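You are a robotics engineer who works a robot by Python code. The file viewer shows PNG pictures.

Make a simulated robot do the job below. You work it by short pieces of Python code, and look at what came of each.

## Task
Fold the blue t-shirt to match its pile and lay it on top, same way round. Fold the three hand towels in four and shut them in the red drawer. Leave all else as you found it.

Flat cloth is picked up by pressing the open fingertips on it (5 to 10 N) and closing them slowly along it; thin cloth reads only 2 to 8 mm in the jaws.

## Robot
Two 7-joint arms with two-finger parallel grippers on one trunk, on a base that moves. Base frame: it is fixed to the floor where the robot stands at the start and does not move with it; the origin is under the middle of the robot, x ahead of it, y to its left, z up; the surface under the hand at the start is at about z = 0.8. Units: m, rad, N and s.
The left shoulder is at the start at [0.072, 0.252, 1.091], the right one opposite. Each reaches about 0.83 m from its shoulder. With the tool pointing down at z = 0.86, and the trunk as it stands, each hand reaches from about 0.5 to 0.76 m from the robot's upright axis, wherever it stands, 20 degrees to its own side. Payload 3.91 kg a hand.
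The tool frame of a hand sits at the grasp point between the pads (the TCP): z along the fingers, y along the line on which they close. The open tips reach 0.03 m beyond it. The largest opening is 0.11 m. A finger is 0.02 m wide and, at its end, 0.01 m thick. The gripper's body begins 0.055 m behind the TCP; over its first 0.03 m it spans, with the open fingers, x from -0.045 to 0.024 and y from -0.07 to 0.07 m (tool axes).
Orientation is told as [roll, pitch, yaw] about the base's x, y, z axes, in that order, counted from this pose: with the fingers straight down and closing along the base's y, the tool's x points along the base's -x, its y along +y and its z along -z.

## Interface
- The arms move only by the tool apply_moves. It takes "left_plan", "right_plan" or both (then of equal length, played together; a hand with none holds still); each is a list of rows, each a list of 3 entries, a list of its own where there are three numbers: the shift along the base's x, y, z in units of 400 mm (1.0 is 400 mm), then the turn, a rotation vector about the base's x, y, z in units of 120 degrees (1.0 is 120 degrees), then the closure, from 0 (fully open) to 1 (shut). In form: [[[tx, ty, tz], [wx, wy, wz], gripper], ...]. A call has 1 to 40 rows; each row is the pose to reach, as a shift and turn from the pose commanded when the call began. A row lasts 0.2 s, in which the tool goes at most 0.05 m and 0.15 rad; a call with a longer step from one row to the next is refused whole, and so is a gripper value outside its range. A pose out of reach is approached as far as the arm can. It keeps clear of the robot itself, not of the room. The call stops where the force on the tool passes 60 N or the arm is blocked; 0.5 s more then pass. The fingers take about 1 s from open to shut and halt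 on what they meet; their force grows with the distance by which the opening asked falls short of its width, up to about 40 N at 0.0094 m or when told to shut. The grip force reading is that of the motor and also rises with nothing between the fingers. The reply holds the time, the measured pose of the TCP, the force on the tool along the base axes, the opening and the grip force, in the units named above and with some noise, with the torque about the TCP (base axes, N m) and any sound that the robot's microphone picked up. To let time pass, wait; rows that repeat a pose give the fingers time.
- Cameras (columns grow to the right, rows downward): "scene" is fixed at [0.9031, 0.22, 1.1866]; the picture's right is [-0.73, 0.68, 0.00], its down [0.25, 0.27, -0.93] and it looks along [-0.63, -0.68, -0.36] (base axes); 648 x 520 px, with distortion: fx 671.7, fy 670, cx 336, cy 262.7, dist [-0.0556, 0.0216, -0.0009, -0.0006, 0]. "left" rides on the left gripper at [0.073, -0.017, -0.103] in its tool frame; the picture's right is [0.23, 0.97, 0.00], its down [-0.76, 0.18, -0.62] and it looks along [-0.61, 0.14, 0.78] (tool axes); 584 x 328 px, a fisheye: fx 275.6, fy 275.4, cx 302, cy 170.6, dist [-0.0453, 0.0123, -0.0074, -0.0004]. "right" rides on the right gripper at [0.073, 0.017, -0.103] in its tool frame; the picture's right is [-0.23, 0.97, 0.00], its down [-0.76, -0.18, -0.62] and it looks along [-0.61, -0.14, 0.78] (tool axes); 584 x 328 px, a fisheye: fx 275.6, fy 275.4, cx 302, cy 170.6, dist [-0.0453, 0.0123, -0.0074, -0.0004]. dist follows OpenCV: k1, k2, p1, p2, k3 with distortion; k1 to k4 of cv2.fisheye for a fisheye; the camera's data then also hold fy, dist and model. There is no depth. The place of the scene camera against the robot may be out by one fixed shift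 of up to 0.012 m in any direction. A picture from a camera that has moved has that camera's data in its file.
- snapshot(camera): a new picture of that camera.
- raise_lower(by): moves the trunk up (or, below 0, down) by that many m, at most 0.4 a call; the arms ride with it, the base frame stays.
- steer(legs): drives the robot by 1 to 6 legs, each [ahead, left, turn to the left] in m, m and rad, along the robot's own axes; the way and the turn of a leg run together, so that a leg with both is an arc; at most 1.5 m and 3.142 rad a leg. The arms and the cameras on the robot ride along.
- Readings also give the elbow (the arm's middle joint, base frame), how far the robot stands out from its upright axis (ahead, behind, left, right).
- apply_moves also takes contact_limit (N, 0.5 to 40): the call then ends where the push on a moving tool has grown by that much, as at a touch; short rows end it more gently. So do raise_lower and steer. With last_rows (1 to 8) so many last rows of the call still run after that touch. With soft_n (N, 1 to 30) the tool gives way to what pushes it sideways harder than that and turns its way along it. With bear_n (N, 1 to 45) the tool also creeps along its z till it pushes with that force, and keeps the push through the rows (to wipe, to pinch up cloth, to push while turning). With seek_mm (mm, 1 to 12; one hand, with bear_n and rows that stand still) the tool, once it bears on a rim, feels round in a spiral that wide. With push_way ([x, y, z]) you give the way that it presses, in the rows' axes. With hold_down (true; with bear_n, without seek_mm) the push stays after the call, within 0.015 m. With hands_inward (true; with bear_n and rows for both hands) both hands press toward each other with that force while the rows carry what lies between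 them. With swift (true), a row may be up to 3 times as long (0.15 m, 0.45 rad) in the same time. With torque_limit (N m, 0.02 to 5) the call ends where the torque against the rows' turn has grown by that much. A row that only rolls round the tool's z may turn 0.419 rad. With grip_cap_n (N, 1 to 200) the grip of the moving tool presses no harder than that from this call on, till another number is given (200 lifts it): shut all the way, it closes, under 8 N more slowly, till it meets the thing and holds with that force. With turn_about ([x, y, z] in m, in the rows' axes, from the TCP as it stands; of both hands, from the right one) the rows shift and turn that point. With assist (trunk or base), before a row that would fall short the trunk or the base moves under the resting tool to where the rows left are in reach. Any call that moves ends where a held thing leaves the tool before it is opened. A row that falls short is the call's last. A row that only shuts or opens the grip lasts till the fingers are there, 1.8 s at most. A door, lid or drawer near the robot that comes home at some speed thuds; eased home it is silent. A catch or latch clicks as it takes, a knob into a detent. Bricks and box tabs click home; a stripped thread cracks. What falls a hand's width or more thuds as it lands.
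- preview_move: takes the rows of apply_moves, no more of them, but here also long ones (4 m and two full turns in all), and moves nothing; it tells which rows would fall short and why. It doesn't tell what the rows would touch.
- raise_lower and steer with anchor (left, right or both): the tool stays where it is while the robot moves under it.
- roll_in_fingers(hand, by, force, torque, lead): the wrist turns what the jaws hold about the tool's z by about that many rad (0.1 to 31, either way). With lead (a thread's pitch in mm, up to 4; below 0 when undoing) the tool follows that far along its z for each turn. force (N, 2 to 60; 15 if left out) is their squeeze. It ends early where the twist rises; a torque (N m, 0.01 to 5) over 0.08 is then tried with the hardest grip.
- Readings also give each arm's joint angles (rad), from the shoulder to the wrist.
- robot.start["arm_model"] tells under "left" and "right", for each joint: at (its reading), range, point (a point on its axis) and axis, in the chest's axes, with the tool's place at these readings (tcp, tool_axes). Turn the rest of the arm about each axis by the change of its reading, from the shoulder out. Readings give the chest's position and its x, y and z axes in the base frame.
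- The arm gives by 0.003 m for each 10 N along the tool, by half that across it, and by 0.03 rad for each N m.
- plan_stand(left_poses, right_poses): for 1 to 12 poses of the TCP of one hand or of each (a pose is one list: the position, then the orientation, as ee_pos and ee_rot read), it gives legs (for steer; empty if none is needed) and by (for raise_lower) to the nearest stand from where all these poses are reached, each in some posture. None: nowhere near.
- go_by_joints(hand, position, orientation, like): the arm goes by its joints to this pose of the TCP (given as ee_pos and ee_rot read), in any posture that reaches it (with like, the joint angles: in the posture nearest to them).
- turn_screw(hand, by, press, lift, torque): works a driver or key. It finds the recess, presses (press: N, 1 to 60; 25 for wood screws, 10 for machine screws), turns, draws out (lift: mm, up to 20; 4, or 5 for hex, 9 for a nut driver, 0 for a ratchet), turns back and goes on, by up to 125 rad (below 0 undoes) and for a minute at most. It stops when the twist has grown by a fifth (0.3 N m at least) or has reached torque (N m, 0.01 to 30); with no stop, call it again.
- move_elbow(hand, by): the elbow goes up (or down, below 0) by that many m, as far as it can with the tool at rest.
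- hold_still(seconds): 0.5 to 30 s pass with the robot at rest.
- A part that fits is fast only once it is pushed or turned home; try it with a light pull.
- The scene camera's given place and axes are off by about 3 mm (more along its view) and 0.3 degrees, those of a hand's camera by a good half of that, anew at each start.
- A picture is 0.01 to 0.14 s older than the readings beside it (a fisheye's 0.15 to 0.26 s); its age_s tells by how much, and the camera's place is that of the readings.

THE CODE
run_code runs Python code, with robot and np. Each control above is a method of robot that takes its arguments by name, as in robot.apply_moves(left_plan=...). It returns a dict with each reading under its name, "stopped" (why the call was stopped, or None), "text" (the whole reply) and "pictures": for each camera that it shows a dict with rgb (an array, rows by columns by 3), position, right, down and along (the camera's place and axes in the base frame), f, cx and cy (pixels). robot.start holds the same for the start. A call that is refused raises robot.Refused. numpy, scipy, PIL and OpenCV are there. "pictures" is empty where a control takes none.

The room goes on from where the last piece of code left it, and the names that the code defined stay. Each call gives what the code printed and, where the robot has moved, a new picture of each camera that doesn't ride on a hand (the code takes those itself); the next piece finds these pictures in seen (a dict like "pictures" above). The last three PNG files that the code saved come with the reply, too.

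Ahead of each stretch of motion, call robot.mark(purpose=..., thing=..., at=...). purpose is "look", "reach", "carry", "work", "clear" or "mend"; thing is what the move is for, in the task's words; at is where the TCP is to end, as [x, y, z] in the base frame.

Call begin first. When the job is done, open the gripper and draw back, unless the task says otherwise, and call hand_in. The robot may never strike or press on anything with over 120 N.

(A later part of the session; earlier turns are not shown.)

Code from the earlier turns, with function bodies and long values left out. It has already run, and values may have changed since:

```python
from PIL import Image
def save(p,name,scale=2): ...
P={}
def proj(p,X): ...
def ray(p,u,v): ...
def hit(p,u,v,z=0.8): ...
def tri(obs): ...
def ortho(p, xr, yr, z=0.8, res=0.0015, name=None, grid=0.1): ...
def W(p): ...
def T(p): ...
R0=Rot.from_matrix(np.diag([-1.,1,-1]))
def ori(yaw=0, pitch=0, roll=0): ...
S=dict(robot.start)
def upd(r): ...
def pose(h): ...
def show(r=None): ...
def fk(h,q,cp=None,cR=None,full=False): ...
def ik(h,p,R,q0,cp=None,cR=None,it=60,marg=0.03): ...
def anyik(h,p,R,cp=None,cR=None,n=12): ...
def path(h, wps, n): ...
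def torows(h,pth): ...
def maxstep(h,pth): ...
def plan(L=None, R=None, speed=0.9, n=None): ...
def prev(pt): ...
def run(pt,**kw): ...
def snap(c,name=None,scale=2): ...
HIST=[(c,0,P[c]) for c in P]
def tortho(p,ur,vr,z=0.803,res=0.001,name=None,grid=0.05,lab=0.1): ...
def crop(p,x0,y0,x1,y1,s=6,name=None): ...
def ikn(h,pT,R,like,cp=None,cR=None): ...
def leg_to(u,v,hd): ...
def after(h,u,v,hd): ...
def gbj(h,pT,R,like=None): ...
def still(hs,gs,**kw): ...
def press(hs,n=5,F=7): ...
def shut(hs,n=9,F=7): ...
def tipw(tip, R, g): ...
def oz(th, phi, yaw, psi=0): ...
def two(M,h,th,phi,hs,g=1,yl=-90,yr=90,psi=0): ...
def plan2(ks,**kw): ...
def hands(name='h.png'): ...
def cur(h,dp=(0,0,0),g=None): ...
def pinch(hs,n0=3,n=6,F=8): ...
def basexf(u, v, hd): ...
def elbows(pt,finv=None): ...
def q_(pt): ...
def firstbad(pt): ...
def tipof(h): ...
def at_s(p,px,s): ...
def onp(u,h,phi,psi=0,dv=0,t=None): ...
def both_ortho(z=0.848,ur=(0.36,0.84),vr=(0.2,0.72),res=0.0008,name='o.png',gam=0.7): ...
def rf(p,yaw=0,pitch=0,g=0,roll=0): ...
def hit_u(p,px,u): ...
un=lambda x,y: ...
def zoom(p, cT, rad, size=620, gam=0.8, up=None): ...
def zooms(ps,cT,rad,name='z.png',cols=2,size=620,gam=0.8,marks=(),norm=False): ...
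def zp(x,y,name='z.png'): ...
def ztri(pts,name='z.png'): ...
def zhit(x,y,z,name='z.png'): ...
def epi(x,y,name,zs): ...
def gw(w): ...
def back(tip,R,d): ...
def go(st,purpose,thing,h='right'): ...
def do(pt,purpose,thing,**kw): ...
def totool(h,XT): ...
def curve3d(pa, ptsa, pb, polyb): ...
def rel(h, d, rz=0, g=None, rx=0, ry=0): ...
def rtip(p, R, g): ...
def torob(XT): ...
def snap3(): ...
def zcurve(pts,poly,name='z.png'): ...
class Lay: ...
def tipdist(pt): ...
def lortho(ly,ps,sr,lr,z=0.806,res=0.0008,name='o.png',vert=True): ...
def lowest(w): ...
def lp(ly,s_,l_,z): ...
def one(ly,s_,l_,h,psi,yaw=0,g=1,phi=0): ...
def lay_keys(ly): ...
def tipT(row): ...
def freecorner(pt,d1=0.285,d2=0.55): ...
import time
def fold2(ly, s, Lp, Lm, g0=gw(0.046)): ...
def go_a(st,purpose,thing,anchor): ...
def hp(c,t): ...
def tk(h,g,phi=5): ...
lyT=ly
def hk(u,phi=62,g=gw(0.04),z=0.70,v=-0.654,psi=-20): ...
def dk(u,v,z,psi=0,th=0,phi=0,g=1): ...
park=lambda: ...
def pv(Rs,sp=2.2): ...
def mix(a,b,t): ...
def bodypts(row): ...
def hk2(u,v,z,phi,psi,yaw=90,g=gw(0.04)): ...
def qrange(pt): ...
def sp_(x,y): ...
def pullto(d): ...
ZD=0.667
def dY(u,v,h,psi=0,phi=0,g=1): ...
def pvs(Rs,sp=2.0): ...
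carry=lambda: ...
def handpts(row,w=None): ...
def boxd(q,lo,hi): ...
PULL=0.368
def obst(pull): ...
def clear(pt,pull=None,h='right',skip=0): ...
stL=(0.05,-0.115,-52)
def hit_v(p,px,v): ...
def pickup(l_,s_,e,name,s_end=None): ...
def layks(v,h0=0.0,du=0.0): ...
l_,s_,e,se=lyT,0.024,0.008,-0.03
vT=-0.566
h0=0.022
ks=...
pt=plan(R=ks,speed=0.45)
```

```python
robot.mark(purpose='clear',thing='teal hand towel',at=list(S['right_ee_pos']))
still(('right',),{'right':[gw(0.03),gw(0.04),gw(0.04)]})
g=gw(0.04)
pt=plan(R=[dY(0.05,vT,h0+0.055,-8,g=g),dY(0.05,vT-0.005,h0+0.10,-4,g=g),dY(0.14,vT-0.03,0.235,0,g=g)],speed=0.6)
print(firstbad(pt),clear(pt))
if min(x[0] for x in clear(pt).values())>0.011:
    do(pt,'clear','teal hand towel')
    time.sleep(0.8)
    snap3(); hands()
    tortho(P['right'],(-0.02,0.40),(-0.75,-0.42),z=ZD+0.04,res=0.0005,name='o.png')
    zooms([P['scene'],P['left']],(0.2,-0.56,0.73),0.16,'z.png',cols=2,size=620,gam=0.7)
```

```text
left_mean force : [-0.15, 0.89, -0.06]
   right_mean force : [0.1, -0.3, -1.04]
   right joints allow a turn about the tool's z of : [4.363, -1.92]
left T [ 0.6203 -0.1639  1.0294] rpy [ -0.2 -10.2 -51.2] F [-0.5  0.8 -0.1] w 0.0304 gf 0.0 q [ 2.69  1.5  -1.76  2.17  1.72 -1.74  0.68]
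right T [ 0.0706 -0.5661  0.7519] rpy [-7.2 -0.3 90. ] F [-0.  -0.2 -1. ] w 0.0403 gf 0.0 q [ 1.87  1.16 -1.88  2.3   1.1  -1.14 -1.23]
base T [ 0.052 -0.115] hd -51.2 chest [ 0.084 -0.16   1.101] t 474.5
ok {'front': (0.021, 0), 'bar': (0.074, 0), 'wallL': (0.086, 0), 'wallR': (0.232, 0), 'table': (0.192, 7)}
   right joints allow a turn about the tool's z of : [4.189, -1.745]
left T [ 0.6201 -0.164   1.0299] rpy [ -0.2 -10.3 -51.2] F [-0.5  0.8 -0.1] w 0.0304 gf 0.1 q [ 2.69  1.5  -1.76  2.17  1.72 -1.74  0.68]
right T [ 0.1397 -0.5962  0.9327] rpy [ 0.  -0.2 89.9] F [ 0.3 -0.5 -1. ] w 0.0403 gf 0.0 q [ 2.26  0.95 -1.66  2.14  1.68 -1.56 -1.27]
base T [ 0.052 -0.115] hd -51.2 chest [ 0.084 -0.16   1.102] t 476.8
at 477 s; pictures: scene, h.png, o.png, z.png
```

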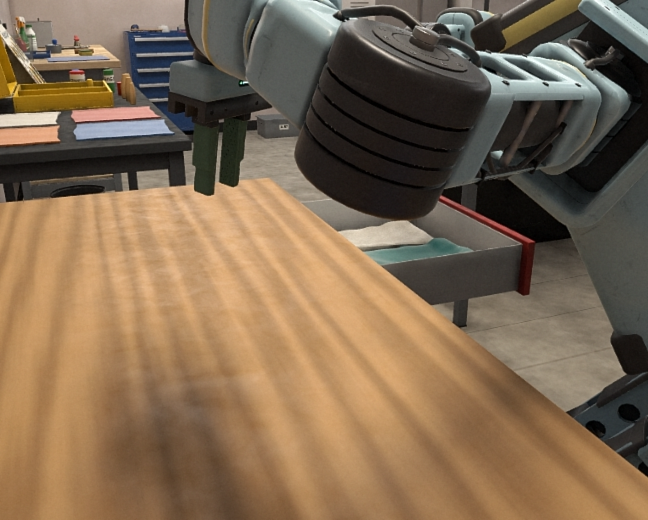

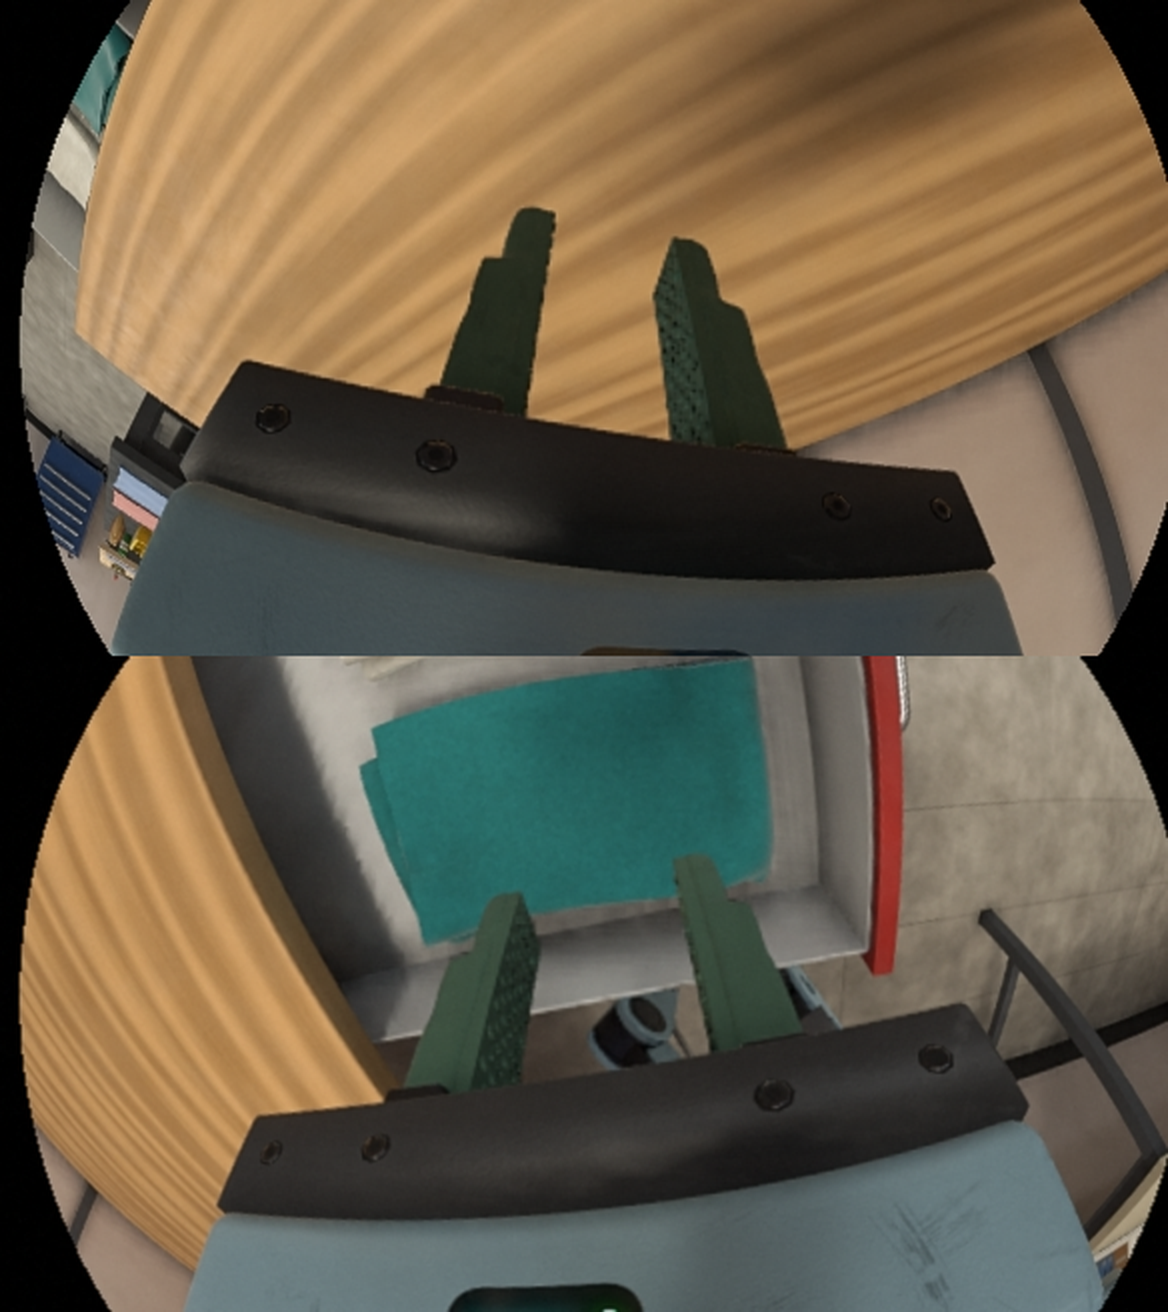

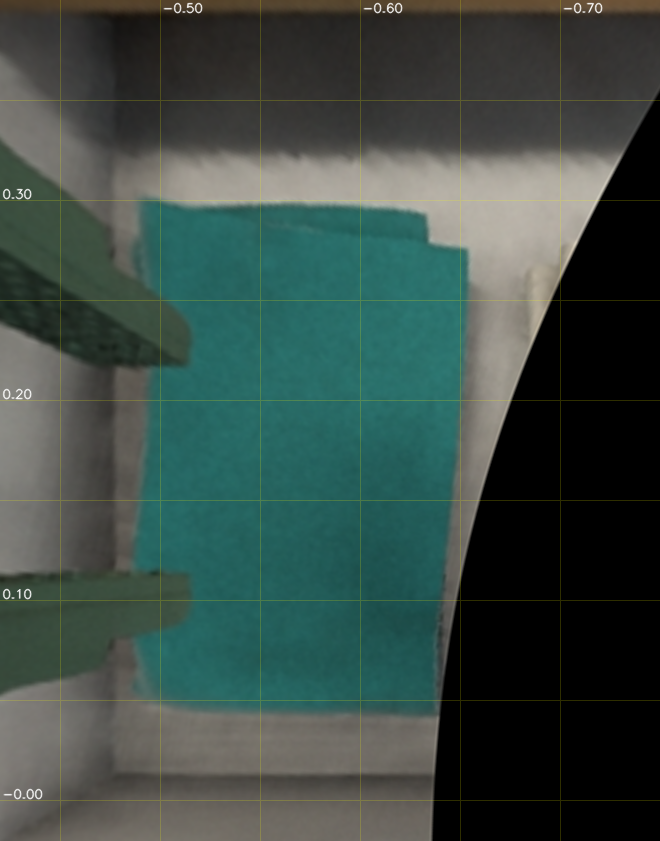

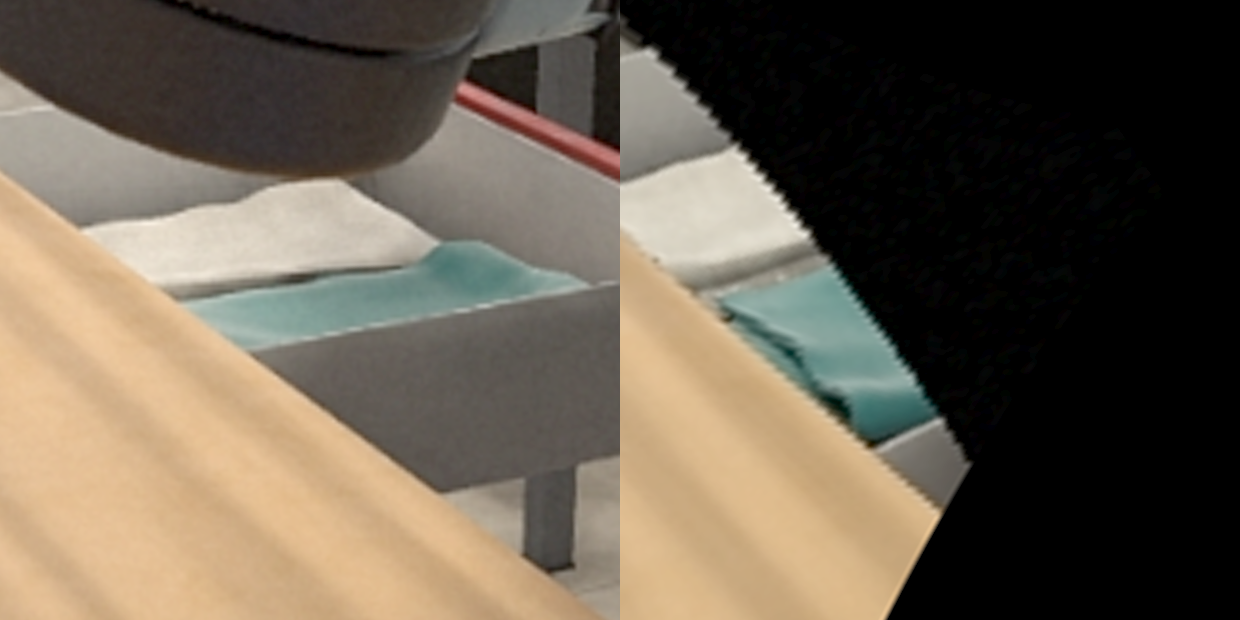

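```python
zooms([P['right'],P['left']],(0.28,-0.58,0.705),0.1,'z.png',cols=2,size=750,gam=0.6)
```

```text
at 477 s; pictures: z.png
```

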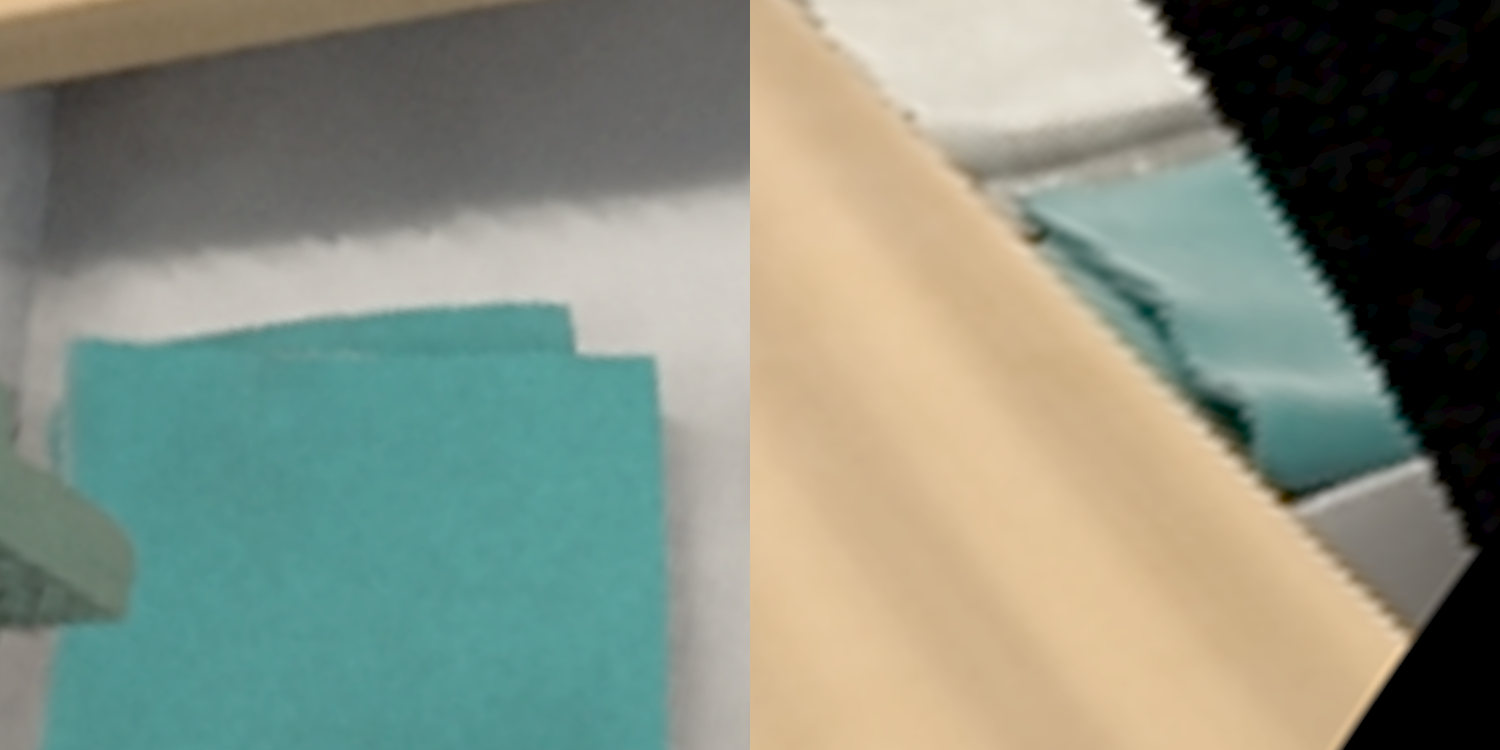

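```python
print('top corner',ztri([(655,358),(1020,198)]))
print('fold corner',ztri([(72,340),(1255,420)]))
print('2nd corner',zhit(570,305,0.70), zhit(570,305,0.705))
zooms([P['right'],P['scene']],(0.06,-0.58,0.715),0.1,'z.png',cols=2,size=700,gam=0.6)
```

```text
top corner (array([ 0.2713, -0.6544,  0.7159]), [0.0005, 0.0005])
fold corner (array([ 0.2838, -0.5088,  0.7394]), [0.0009, 0.0009])
2nd corner [ 0.2964 -0.6326  0.7   ] [ 0.2938 -0.6331  0.705 ]
at 477 s; pictures: z.png
```

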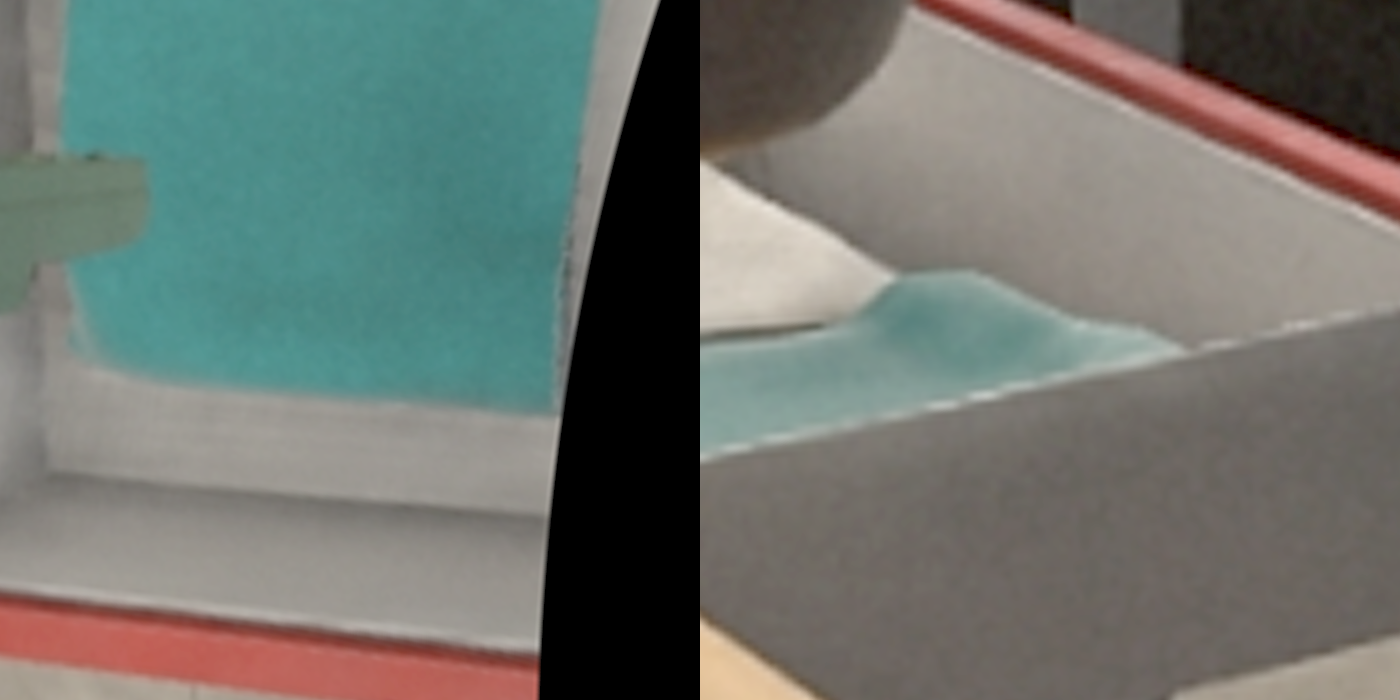

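```python
g=gw(0.036)
for phi,psi in [(65,-25),(58,-20),(58,-10),(55,-15)]:
    R_=oz(0,phi,90,psi); z_=T((R_*R0).apply([0,0,1.0]))
    bar=np.array([0.311-PULL,-0.667,0.709])
    ks=[hk2(0.06,-0.66,0.87,phi*0.45,psi*0.6,g=g),hk2(-0.075,-0.665,0.815,phi*0.85,psi,g=g),tipw(bar-0.04*z_,R_,g),tipw(bar+0.013*z_,R_,g)]
    pt=plan(R=ks,speed=0.9)
    print(phi,psi,len(pt['right']),firstbad(pt),clear(pt))
    ks2=ks+[tipw(bar+0.013*z_+[PULL,0,0],R_,g)]
    pt=plan(R=ks2,speed=1.0)
    q=elbows(pt)['right'][2]
    print('   push',len(pt['right']),firstbad(pt),np.round(q.min(0),2),np.round(q.max(0),2))
    print('   end clearance',clear({'right':[pt['right'][-1][:0]+(W(ks2[-1][0]),ks2[-1][1],gw(0.036))]},pull=0))
```

```text
65 -25 13 ok {'front': (0.007, 12), 'bar': (0.011, 12), 'wallL': (0.156, 12), 'wallR': (0.202, 12), 'table': (0.2, 0)}
   push 22 ok [ 1.49  0.69 -2.24  1.73  1.12 -1.48 -2.84] [ 2.25  2.06 -1.65  2.44  2.6   0.78 -1.3 ]
   end clearance {'front': (0.007, 0), 'bar': (0.011, 0), 'wallL': (0.156, 0), 'wallR': (0.202, 0), 'table': (0.035, 0)}
58 -20 12 ok {'front': (0.005, 11), 'bar': (0.012, 11), 'wallL': (0.158, 11), 'wallR': (0.202, 11), 'table': (0.203, 0)}
   push 21 ok [ 1.34  0.77 -2.54  1.75 -0.34 -1.47 -2.97] [ 2.94  2.54 -1.53  2.4   2.02 -0.31 -0.21]
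   end clearance {'front': (0.005, 0), 'bar': (0.012, 0), 'wallL': (0.158, 0), 'wallR': (0.202, 0), 'table': (0.03, 0)}
58 -10 11 ok {'front': (0.006, 10), 'bar': (0.013, 10), 'wallL': (0.172, 10), 'wallR': (0.19, 10), 'table': (0.205, 0)}
   push 20 ok [ 1.1   0.76 -2.54  1.68  0.54 -1.45 -2.97] [ 2.94  2.54 -1.16  2.31  2.15 -0.25 -1.22]
   end clearance {'front': (0.006, 0), 'bar': (0.013, 0), 'wallL': (0.172, 0), 'wallR': (0.19, 0), 'table': (0.037, 0)}
55 -15 11 ok {'front': (0.005, 10), 'bar': (0.013, 10), 'wallL': (0.164, 10), 'wallR': (0.199, 10), 'table': (0.205, 0)}
   push 20 ok [ 1.37  0.78 -2.54  1.73  0.01 -1.46 -2.97] [ 2.94  2.54 -1.51  2.36  2.05 -0.36 -0.57]
   end clearance {'front': (0.005, 0), 'bar': (0.013, 0), 'wallL': (0.164, 0), 'wallR': (0.199, 0), 'table': (0.03, 0)}
at 477 s; pictures: scene
```

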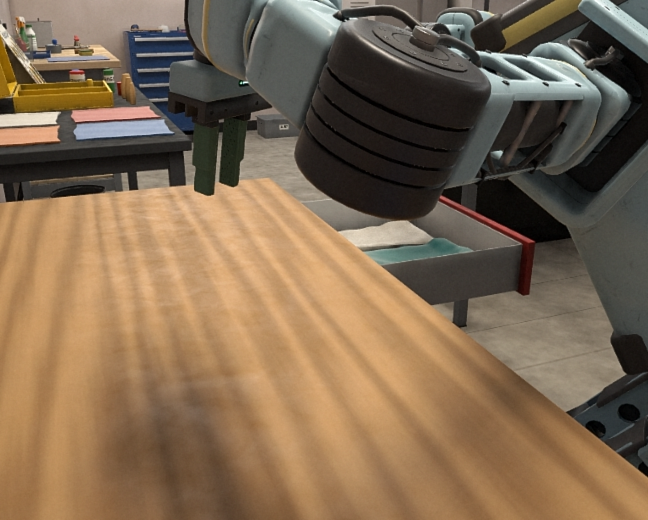

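```python
phi,psi=65,-25
R_=oz(0,phi,90,psi); z_=T((R_*R0).apply([0,0,1.0]))
bar=np.array([0.311-PULL,-0.667,0.708])
ks=[hk2(0.06,-0.66,0.87,phi*0.45,psi*0.6,g=g),hk2(-0.08,-0.663,0.815,phi*0.85,psi,g=g),tipw(bar-0.042*z_,R_,g),tipw(bar+0.012*z_,R_,g)]
pt=plan(R=ks,n=[6,6,4,3])
print(len(pt['right']),firstbad(pt),clear(pt))
print([clear({'right':[r]})['bar'][0] for r in pt['right']])
do(pt,'reach','red drawer: its handle')
time.sleep(0.4)
snap('right','r.png',2)
print(totool('right',bar))
```

```text
19 ok {'front': (0.008, 18), 'bar': (0.006, 17), 'wallL': (0.155, 18), 'wallR': (0.202, 18), 'table': (0.2, 0)}
[0.235, 0.222, 0.209, 0.194, 0.179, 0.164, 0.146, 0.127, 0.111, 0.1, 0.09, 0.08, 0.062, 0.044, 0.033, 0.029, 0.017, 0.006, 0.01]
   right joints allow a turn about the tool's z of : [5.061, -0.873]
left T [ 0.6204 -0.164   1.0293] rpy [ -0.2 -10.2 -51.2] F [-0.5  0.9 -0.1] w 0.0304 gf 0.1 q [ 2.66  1.5  -1.73  2.17  1.72 -1.74  0.68]
right T [-0.0712 -0.6595  0.7148] rpy [-67.2  10.7  67.1] F [ 0.1 -0.3 -0.7] w 0.0373 gf 0.1 q [ 1.3   1.58 -1.97  1.94  1.39  0.73 -2.06]
base T [ 0.052 -0.115] hd -51.2 chest [ 0.085 -0.16   1.101] t 481.6
[8.45420262e-05 1.90286272e-04 1.74533688e-02]
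at 482 s; pictures: scene, r.png
```

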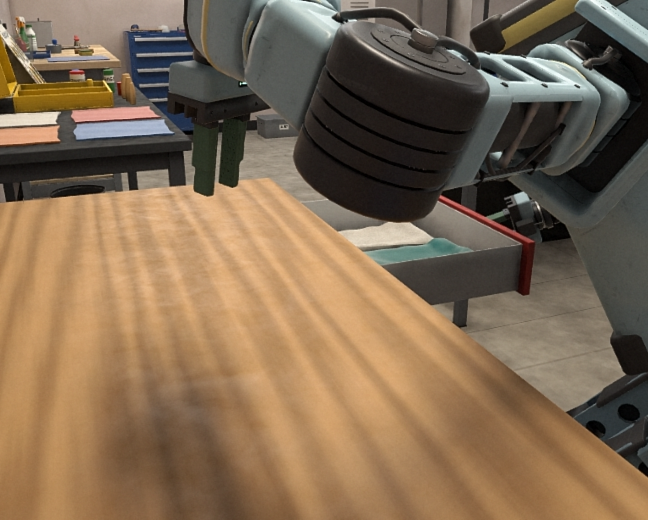

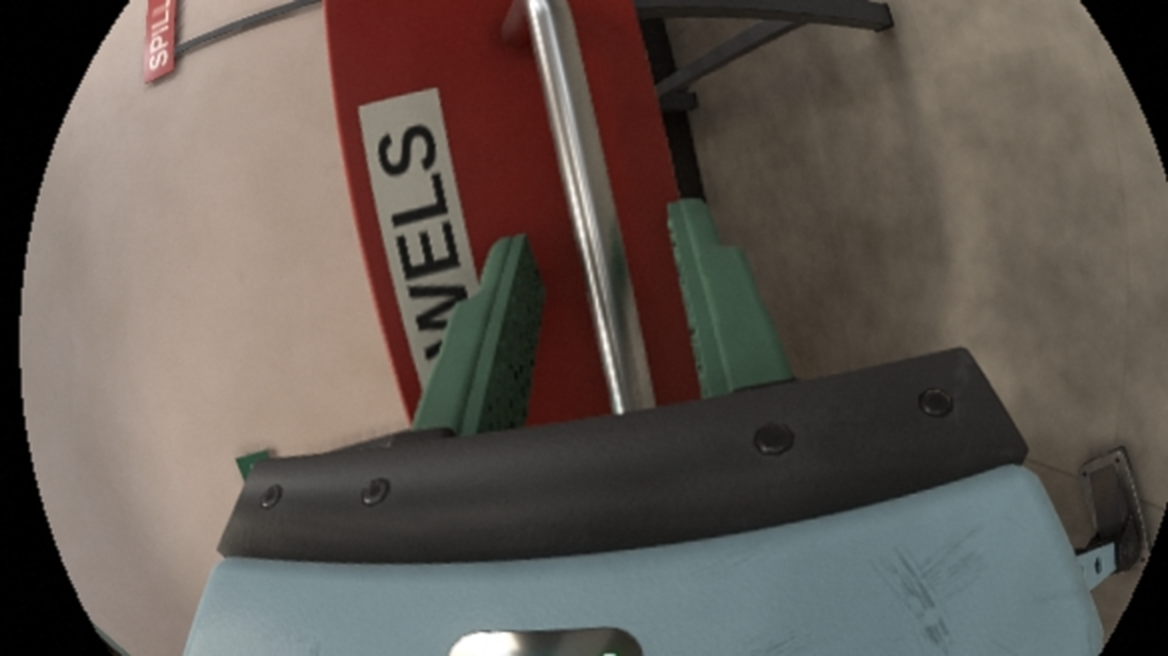

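```python
print(cur('right'))
print(cur('left'))
```

```text
(array([-0.07121777, -0.65949811,  0.7148    ]), Rotation.from_matrix(array([[ 0.6803192 , -0.39818178, -0.61531866],
                            [ 0.70894464,  0.14455755,  0.69029024],
                            [-0.18591204, -0.90584457,  0.38063412]])), 0.6727272727272727)
(array([ 0.62041233, -0.1639634 ,  1.0293    ]), Rotation.from_matrix(array([[ 0.30285843,  0.95168713, -0.05067913],
                            [-0.93644326,  0.30704414,  0.16969947],
                            [ 0.17706153, -0.00393679,  0.98419191]])), 0.7272727272727273)
at 482 s; pictures: none, as the robot has not moved
```

```python
c=cur('right')
robot.mark(purpose='reach',thing='handle of the red drawer',at=W(c[0]).tolist())
r=still(('right',),{'right':[gw(0.018),1,1]})
c=cur('right')
pt=plan(R=[(c[0]+[0.338,0,0],c[1],1)],speed=0.5)
print(len(pt['right']),firstbad(pt))
snap('right','r.png')
```

```text
left_mean force : [-0.29, 0.89, -0.02]
   right_mean force : [0.13, -0.37, -1.13]
   right joints allow a turn about the tool's z of : [5.061, -0.873]
left T [ 0.6202 -0.164   1.0295] rpy [ -0.2 -10.2 -51.2] F [-0.5  0.8 -0.1] w 0.0304 gf 0.0 q [ 2.66  1.5  -1.73  2.17  1.72 -1.74  0.68]
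right T [-0.0719 -0.659   0.7135] rpy [-67.1  10.9  67.2] F [ 0.7  0.2 -3.3] w 0.0117 gf 39.4 q [ 1.29  1.58 -1.97  1.94  1.39  0.73 -2.06]
base T [ 0.052 -0.115] hd -51.2 chest [ 0.084 -0.16   1.101] t 483.2
14 ok
at 483 s; pictures: scene, r.png
```

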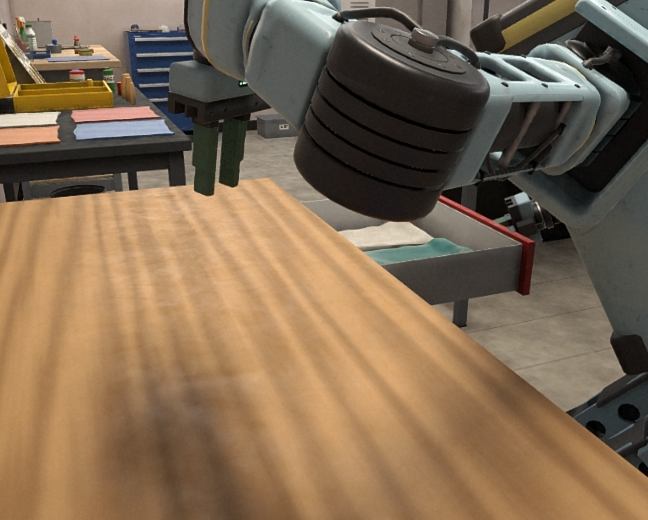

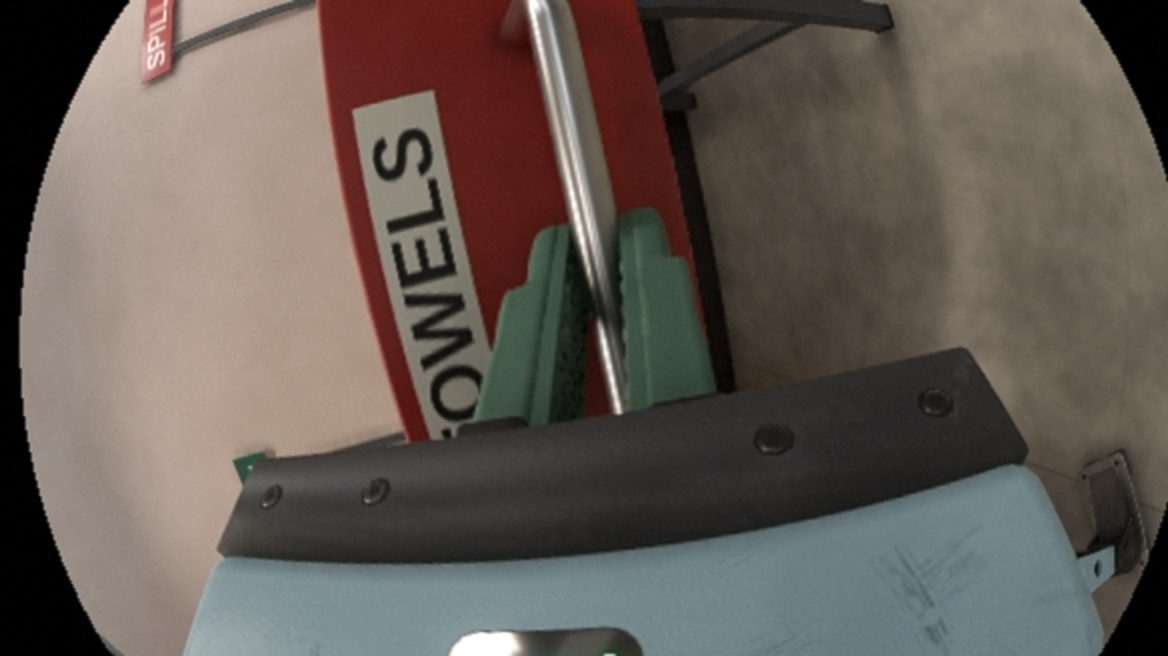

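```python
pt=plan(R=[(c[0]+[0.338,0,0],c[1],1)],speed=0.42)
print(len(pt['right']),[round(float(T(x[0])[0]),3) for x in pt['right']])
ok=do(pt,'work','red drawer',soft_n=10)
print(ok)
snap('right','r.png')
```

```text
17 [-0.052, -0.032, -0.012, 0.008, 0.027, 0.047, 0.067, 0.087, 0.107, 0.127, 0.147, 0.167, 0.187, 0.206, 0.226, 0.246, 0.266]
   right joints allow a turn about the tool's z of : [6.283, -0.524]
left T [ 0.6207 -0.1638  1.0292] rpy [ -0.2 -10.2 -51.2] F [-0.5  0.8 -0.1] w 0.0304 gf 0.2 q [ 2.66  1.5  -1.73  2.17  1.72 -1.74  0.68]
right T [ 0.2666 -0.6587  0.7154] rpy [-67.1  10.8  66.7] F [ 0.4  2.  -1. ] w 0.0117 gf 40.4 q [ 1.52  0.82 -1.8   1.81  2.58  0.71 -3.03]
base T [ 0.052 -0.115] hd -51.2 chest [ 0.085 -0.16   1.101] t 487.0
True
at 487 s; pictures: scene, r.png
```

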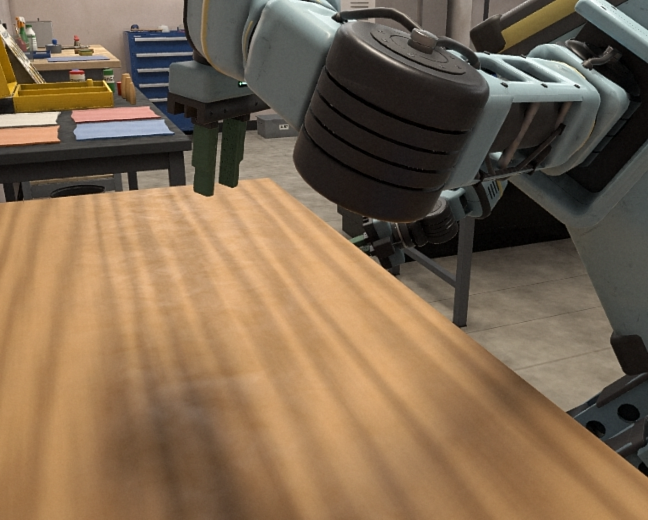

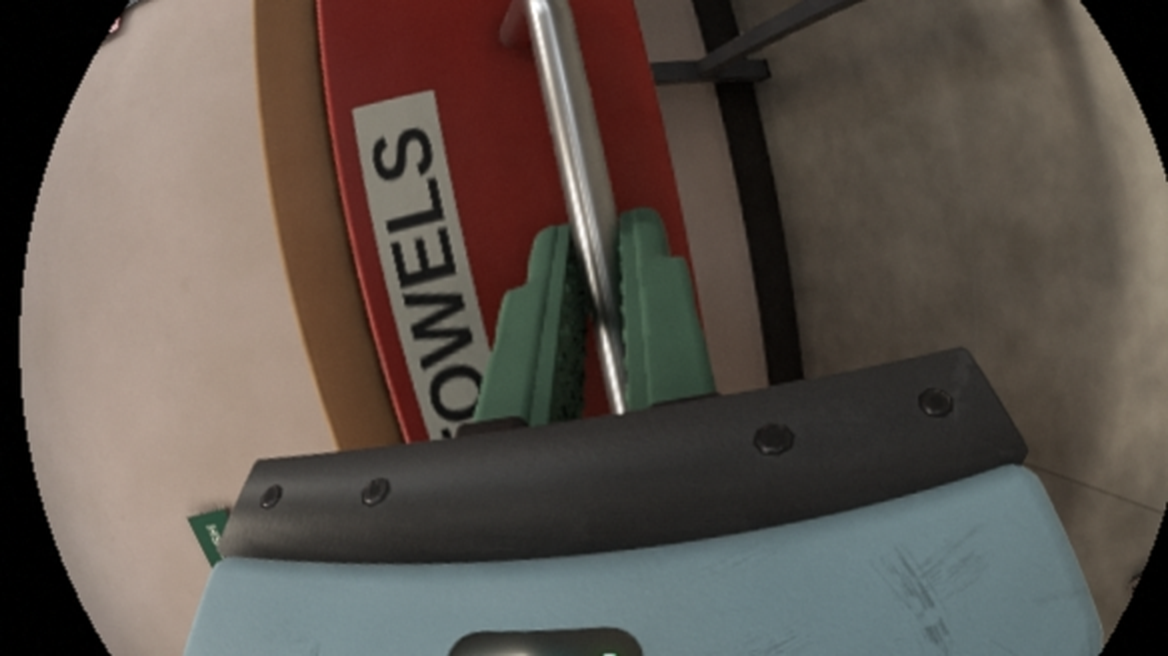

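```python
c=cur('right')
print(c[0])
pt=plan(R=[(np.array([0.304,c[0][1],c[0][2]]),c[1],1)],n=[8])
print(firstbad(pt),clear(pt,pull=0.0))
ok=do(pt,'work','red drawer',contact_limit=9)
print(ok)
snap('right','r.png')
```

```text
[ 0.26663463 -0.65872227  0.7154    ]
ok {'front': (0.008, 7), 'bar': (0.0, 1), 'wallL': (0.151, 7), 'wallR': (0.203, 7), 'table': (0.028, 7)}
STOPPED: stopped in row 8 (right hand): the force on the tool changed by as much as was asked; the commanded pose now lies on the row's line, as far along as the tool got
   right joints allow a turn about the tool's z of : [6.283, -0.524]
   heard : thud
   stopped in row 8 (right hand) : the force on the tool changed by as much as was asked; the commanded pose now lies on the row's line, as far along as the tool got
left T [ 0.62   -0.1634  1.0292] rpy [ -0.2 -10.2 -51.2] F [-0.5  0.9 -0.1] w 0.0304 gf 0.2 q [ 2.66  1.5  -1.73  2.17  1.72 -1.74  0.68]
right T [ 0.2976 -0.6582  0.7156] rpy [-67.2  10.8  66.7] F [-1.9  3.1 -2.1] w 0.0117 gf 39.9 q [ 1.73  0.68 -2.06  1.74  2.61  0.8  -2.85]
base T [ 0.053 -0.115] hd -51.2 chest [ 0.084 -0.16   1.101] t 489.3
False
at 489 s; pictures: scene, r.png
```

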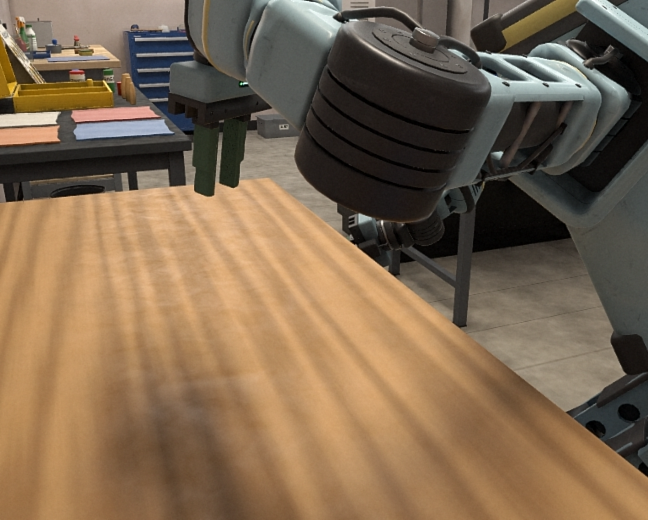

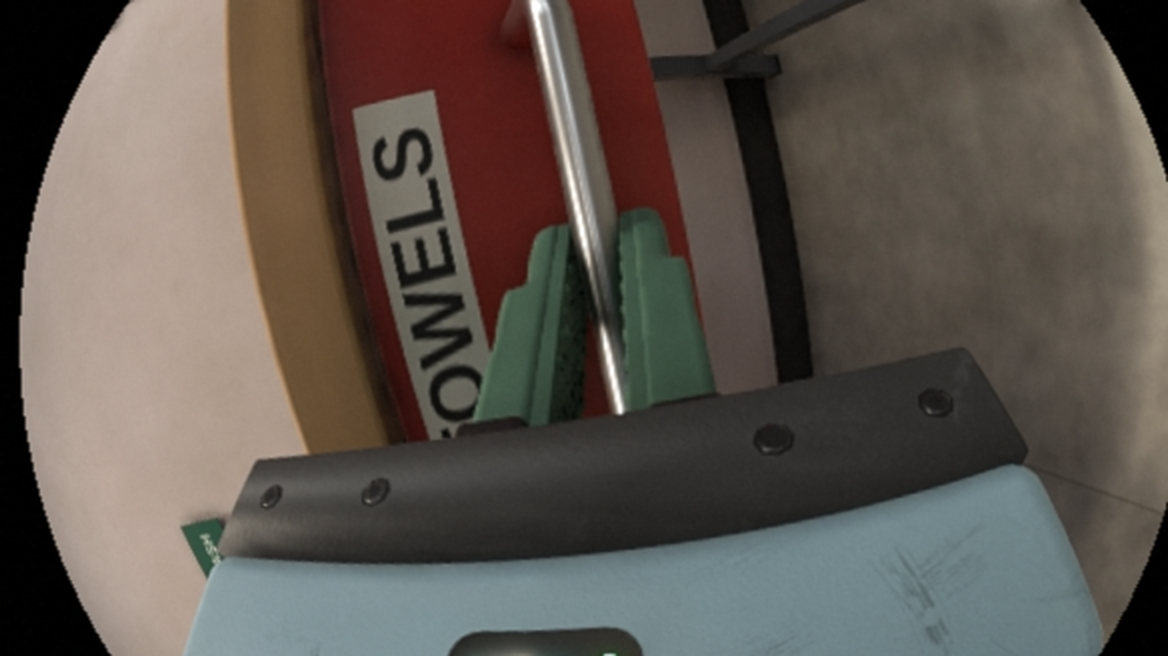

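```python
c=cur('right');print(c[0],z_)
p1=c[0]-0.055*z_
p2=c[0]-0.15*z_
pt=plan(R=[(p1,c[1],gw(0.038)),(p2,c[1],0.0)],L=[cur('left',g=gw(0.06)),cur('left',g=0.0)],n=[3,4])
print(p2,firstbad(pt),clear(pt,pull=0.0))
for row in pt['right']: print(np.round(T(row[0]),3),round(row[2],2),clear({'right':[row]},pull=0.0))
```

```text
[ 0.2976014  -0.65824376  0.7156    ] [ 0.8213938  -0.42261826 -0.38302222]
[ 0.17439233 -0.59485103  0.77305333] ok {'front': (0.025, 0), 'bar': (0.0, 0), 'wallL': (0.154, 0), 'wallR': (0.213, 0), 'table': (0.045, 1)}
[ 0.284 -0.651  0.722] 0.88 {'front': (0.025, 0), 'bar': (0.0, 0), 'wallL': (0.154, 0), 'wallR': (0.213, 0), 'table': (0.048, 0)}
[ 0.269 -0.643  0.729] 0.77 {'front': (0.038, 0), 'bar': (0.013, 0), 'wallL': (0.158, 0), 'wallR': (0.224, 0), 'table': (0.045, 0)}
[ 0.252 -0.635  0.737] 0.65 {'front': (0.051, 0), 'bar': (0.03, 0), 'wallL': (0.164, 0), 'wallR': (0.236, 0), 'table': (0.047, 0)}
[ 0.235 -0.626  0.745] 0.49 {'front': (0.065, 0), 'bar': (0.051, 0), 'wallL': (0.172, 0), 'wallR': (0.249, 0), 'table': (0.055, 0)}
[ 0.216 -0.616  0.754] 0.33 {'front': (0.081, 0), 'bar': (0.074, 0), 'wallL': (0.184, 0), 'wallR': (0.265, 0), 'table': (0.07, 0)}
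[ 0.196 -0.606  0.763] 0.16 {'front': (0.101, 0), 'bar': (0.098, 0), 'wallL': (0.194, 0), 'wallR': (0.283, 0), 'table': (0.087, 0)}
[ 0.174 -0.595  0.773] 0.0 {'front': (0.124, 0), 'bar': (0.123, 0), 'wallL': (0.201, 0), 'wallR': (0.304, 0), 'table': (0.106, 0)}
at 489 s; pictures: scene
```

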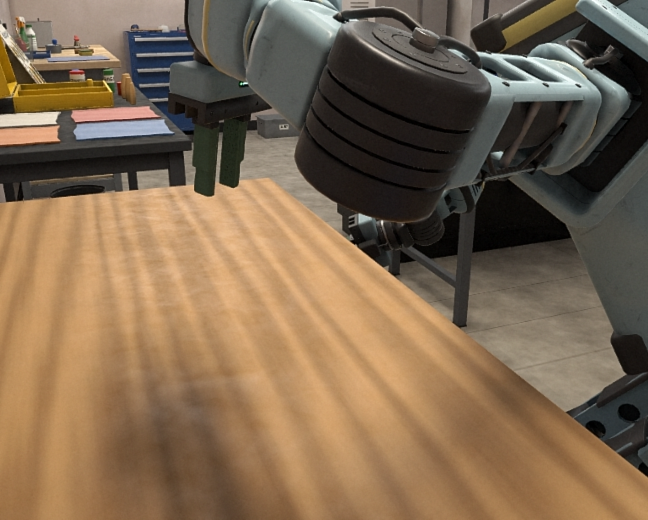

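```python
robot.mark(purpose='clear',thing='handle of the red drawer',at=W(c[0]).tolist())
r=still(('right',),{'right':[gw(0.036)]})
if r['right_opening'] if 'right_opening' in r else True:
    pass
print([k for k in r if 'right' in k])
```

```text
left_mean force : [-0.19, 1.01, -0.07]
   right_mean force : [0.16, -0.1, -1.06]
   right joints allow a turn about the tool's z of : [6.283, -0.524]
left T [ 0.6201 -0.1638  1.0291] rpy [ -0.2 -10.2 -51.2] F [-0.5  0.9  0. ] w 0.0304 gf 0.0 q [ 2.66  1.5  -1.73  2.17  1.72 -1.74  0.68]
right T [ 0.2976 -0.6585  0.7141] rpy [-67.2  10.8  66.7] F [ 0.2 -0.2 -1. ] w 0.0357 gf 0.0 q [ 1.73  0.68 -2.06  1.73  2.6   0.8  -2.85]
base T [ 0.052 -0.115] hd -51.2 chest [ 0.084 -0.16   1.101] t 491.3
['right_ee_pos', 'right_ee_rot', 'right_force', 'right_mean force', 'right_moment', 'right_grip_width', 'right_finger_force', 'right_joint angles', 'right_elbow', "right joints allow a turn about the tool's z of"]
at 491 s; pictures: scene
```

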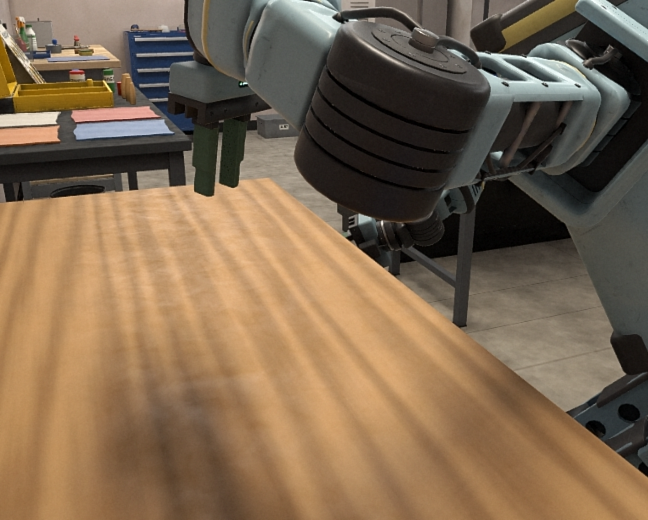

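```python
c=cur('right')
p1=c[0]-0.055*z_
p2=c[0]-0.15*z_
pt=plan(R=[(p1,c[1],gw(0.04)),(p2,c[1],0.0)],L=[cur('left',g=gw(0.06)),cur('left',g=0.0)],n=[3,4])
print(clear(pt,pull=0.0))
ok=do(pt,'clear','handle of the red drawer')
print(ok)
hands('h.png')
```

```text
{'front': (0.02, 0), 'bar': (0.01, 0), 'wallL': (0.154, 0), 'wallR': (0.212, 0), 'table': (0.039, 0)}
   left joints allow a turn about the tool's z of : [3.665, -2.269]
   right joints allow a turn about the tool's z of : [6.283, -0.175]
left T [ 0.6207 -0.1638  1.0285] rpy [ -0.3 -10.2 -51.2] F [-0.4  0.8 -0.1] w 0.1099 gf 0.0 q [ 2.66  1.5  -1.73  2.17  1.72 -1.74  0.68]
right T [ 0.1744 -0.5958  0.7717] rpy [-67.2  10.6  66.7] F [ 0.6 -0.1 -0.9] w 0.1097 gf 0.0 q [ 1.75  1.05 -2.15  2.25  2.5   0.95 -2.98]
base T [ 0.052 -0.115] hd -51.2 chest [ 0.085 -0.16   1.101] t 493.3
True
at 493 s; pictures: scene, h.png
```

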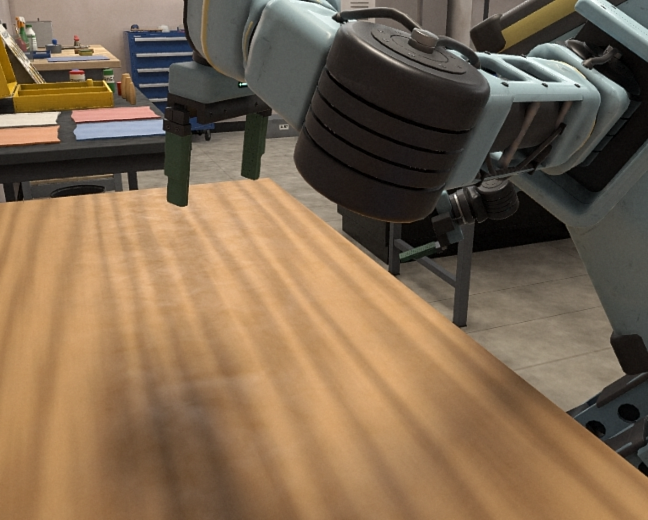

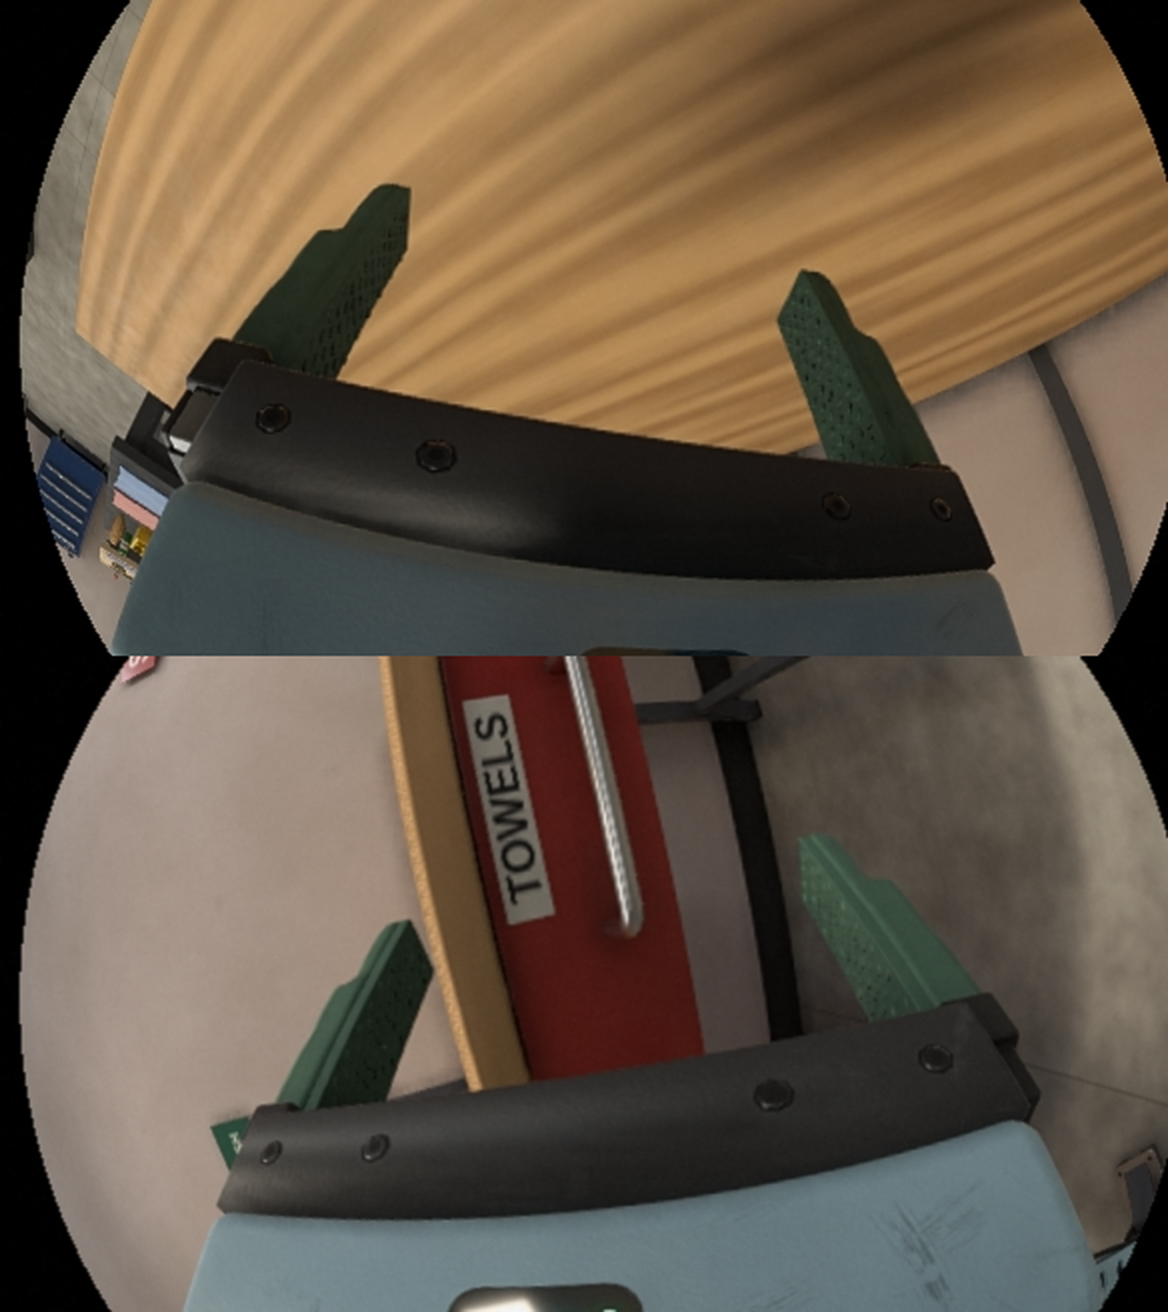

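```python
import cv2
p=snap('right')
def pj(p,X):
    d=W(np.array(X))-np.array(p['position'])
    x=np.array([d@np.array(p['right']),d@np.array(p['down']),d@np.array(p['along'])])
    K=np.array([[p['f'],0,p['cx']],[0,p.get('fy',p['f']),p['cy']],[0,0,1.]])
    return cv2.fisheye.projectPoints(x.reshape(1,1,3),np.zeros(3),np.zeros(3),K,np.array(p['dist'],float))[0].ravel()
print(obst(0.0))
im=cv2.resize(np.ascontiguousarray(p['rgb']),None,fx=3,fy=3,interpolation=cv2.INTER_CUBIC)
lo,hi=obst(0.0)['bar'];zb=(lo[2]+hi[2])/2
lo2,hi2=obst(0.0)['front']
for u,col in((0.311,(0,255,0)),(0.291,(255,255,0))):
    for v in np.linspace(lo[1],hi[1],12):
        q=(pj(p,[u,v,zb])+0.5)*3
        cv2.circle(im,(int(q[0]),int(q[1])),3,col,-1)
for u,col in((0.347,(0,255,0)),(0.327,(255,255,0))):
    for v in np.linspace(lo2[1],hi2[1],25):
        q=(pj(p,[u,v,lo2[2]])+0.5)*3
        cv2.circle(im,(int(q[0]),int(q[1])),3,col,-1)
Image.fromarray(im[:750,450:1300]).save('chk.png')
# latest stored picture that shows the shirt pile
print([(c_,round(t_)) for c_,t_,_ in HIST[-25:]])
```

```text
{'front': ([0.345, -0.9, 0.66], [0.363, -0.433, 0.772]), 'bar': ([0.305, -0.754, 0.703], [0.317, -0.581, 0.715]), 'wallL': ([0.36, -0.456, 0.66], [0.4, -0.452, 0.762]), 'wallR': ([0.36, -0.885, 0.66], [0.4, -0.881, 0.762]), 'table': ([0.335, -0.967, 0.772], [1.1, 0.73, 0.803])}
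[('scene', 458), ('left', 458), ('right', 458), ('scene', 468), ('left', 468), ('right', 468), ('left', 468), ('right', 468), ('scene', 474), ('left', 474), ('right', 474), ('left', 474), ('right', 474), ('scene', 477), ('left', 477), ('right', 477), ('left', 477), ('right', 477), ('right', 482), ('right', 483), ('right', 487), ('right', 489), ('left', 493), ('right', 493), ('right', 493)]
at 493 s; pictures: chk.png
```

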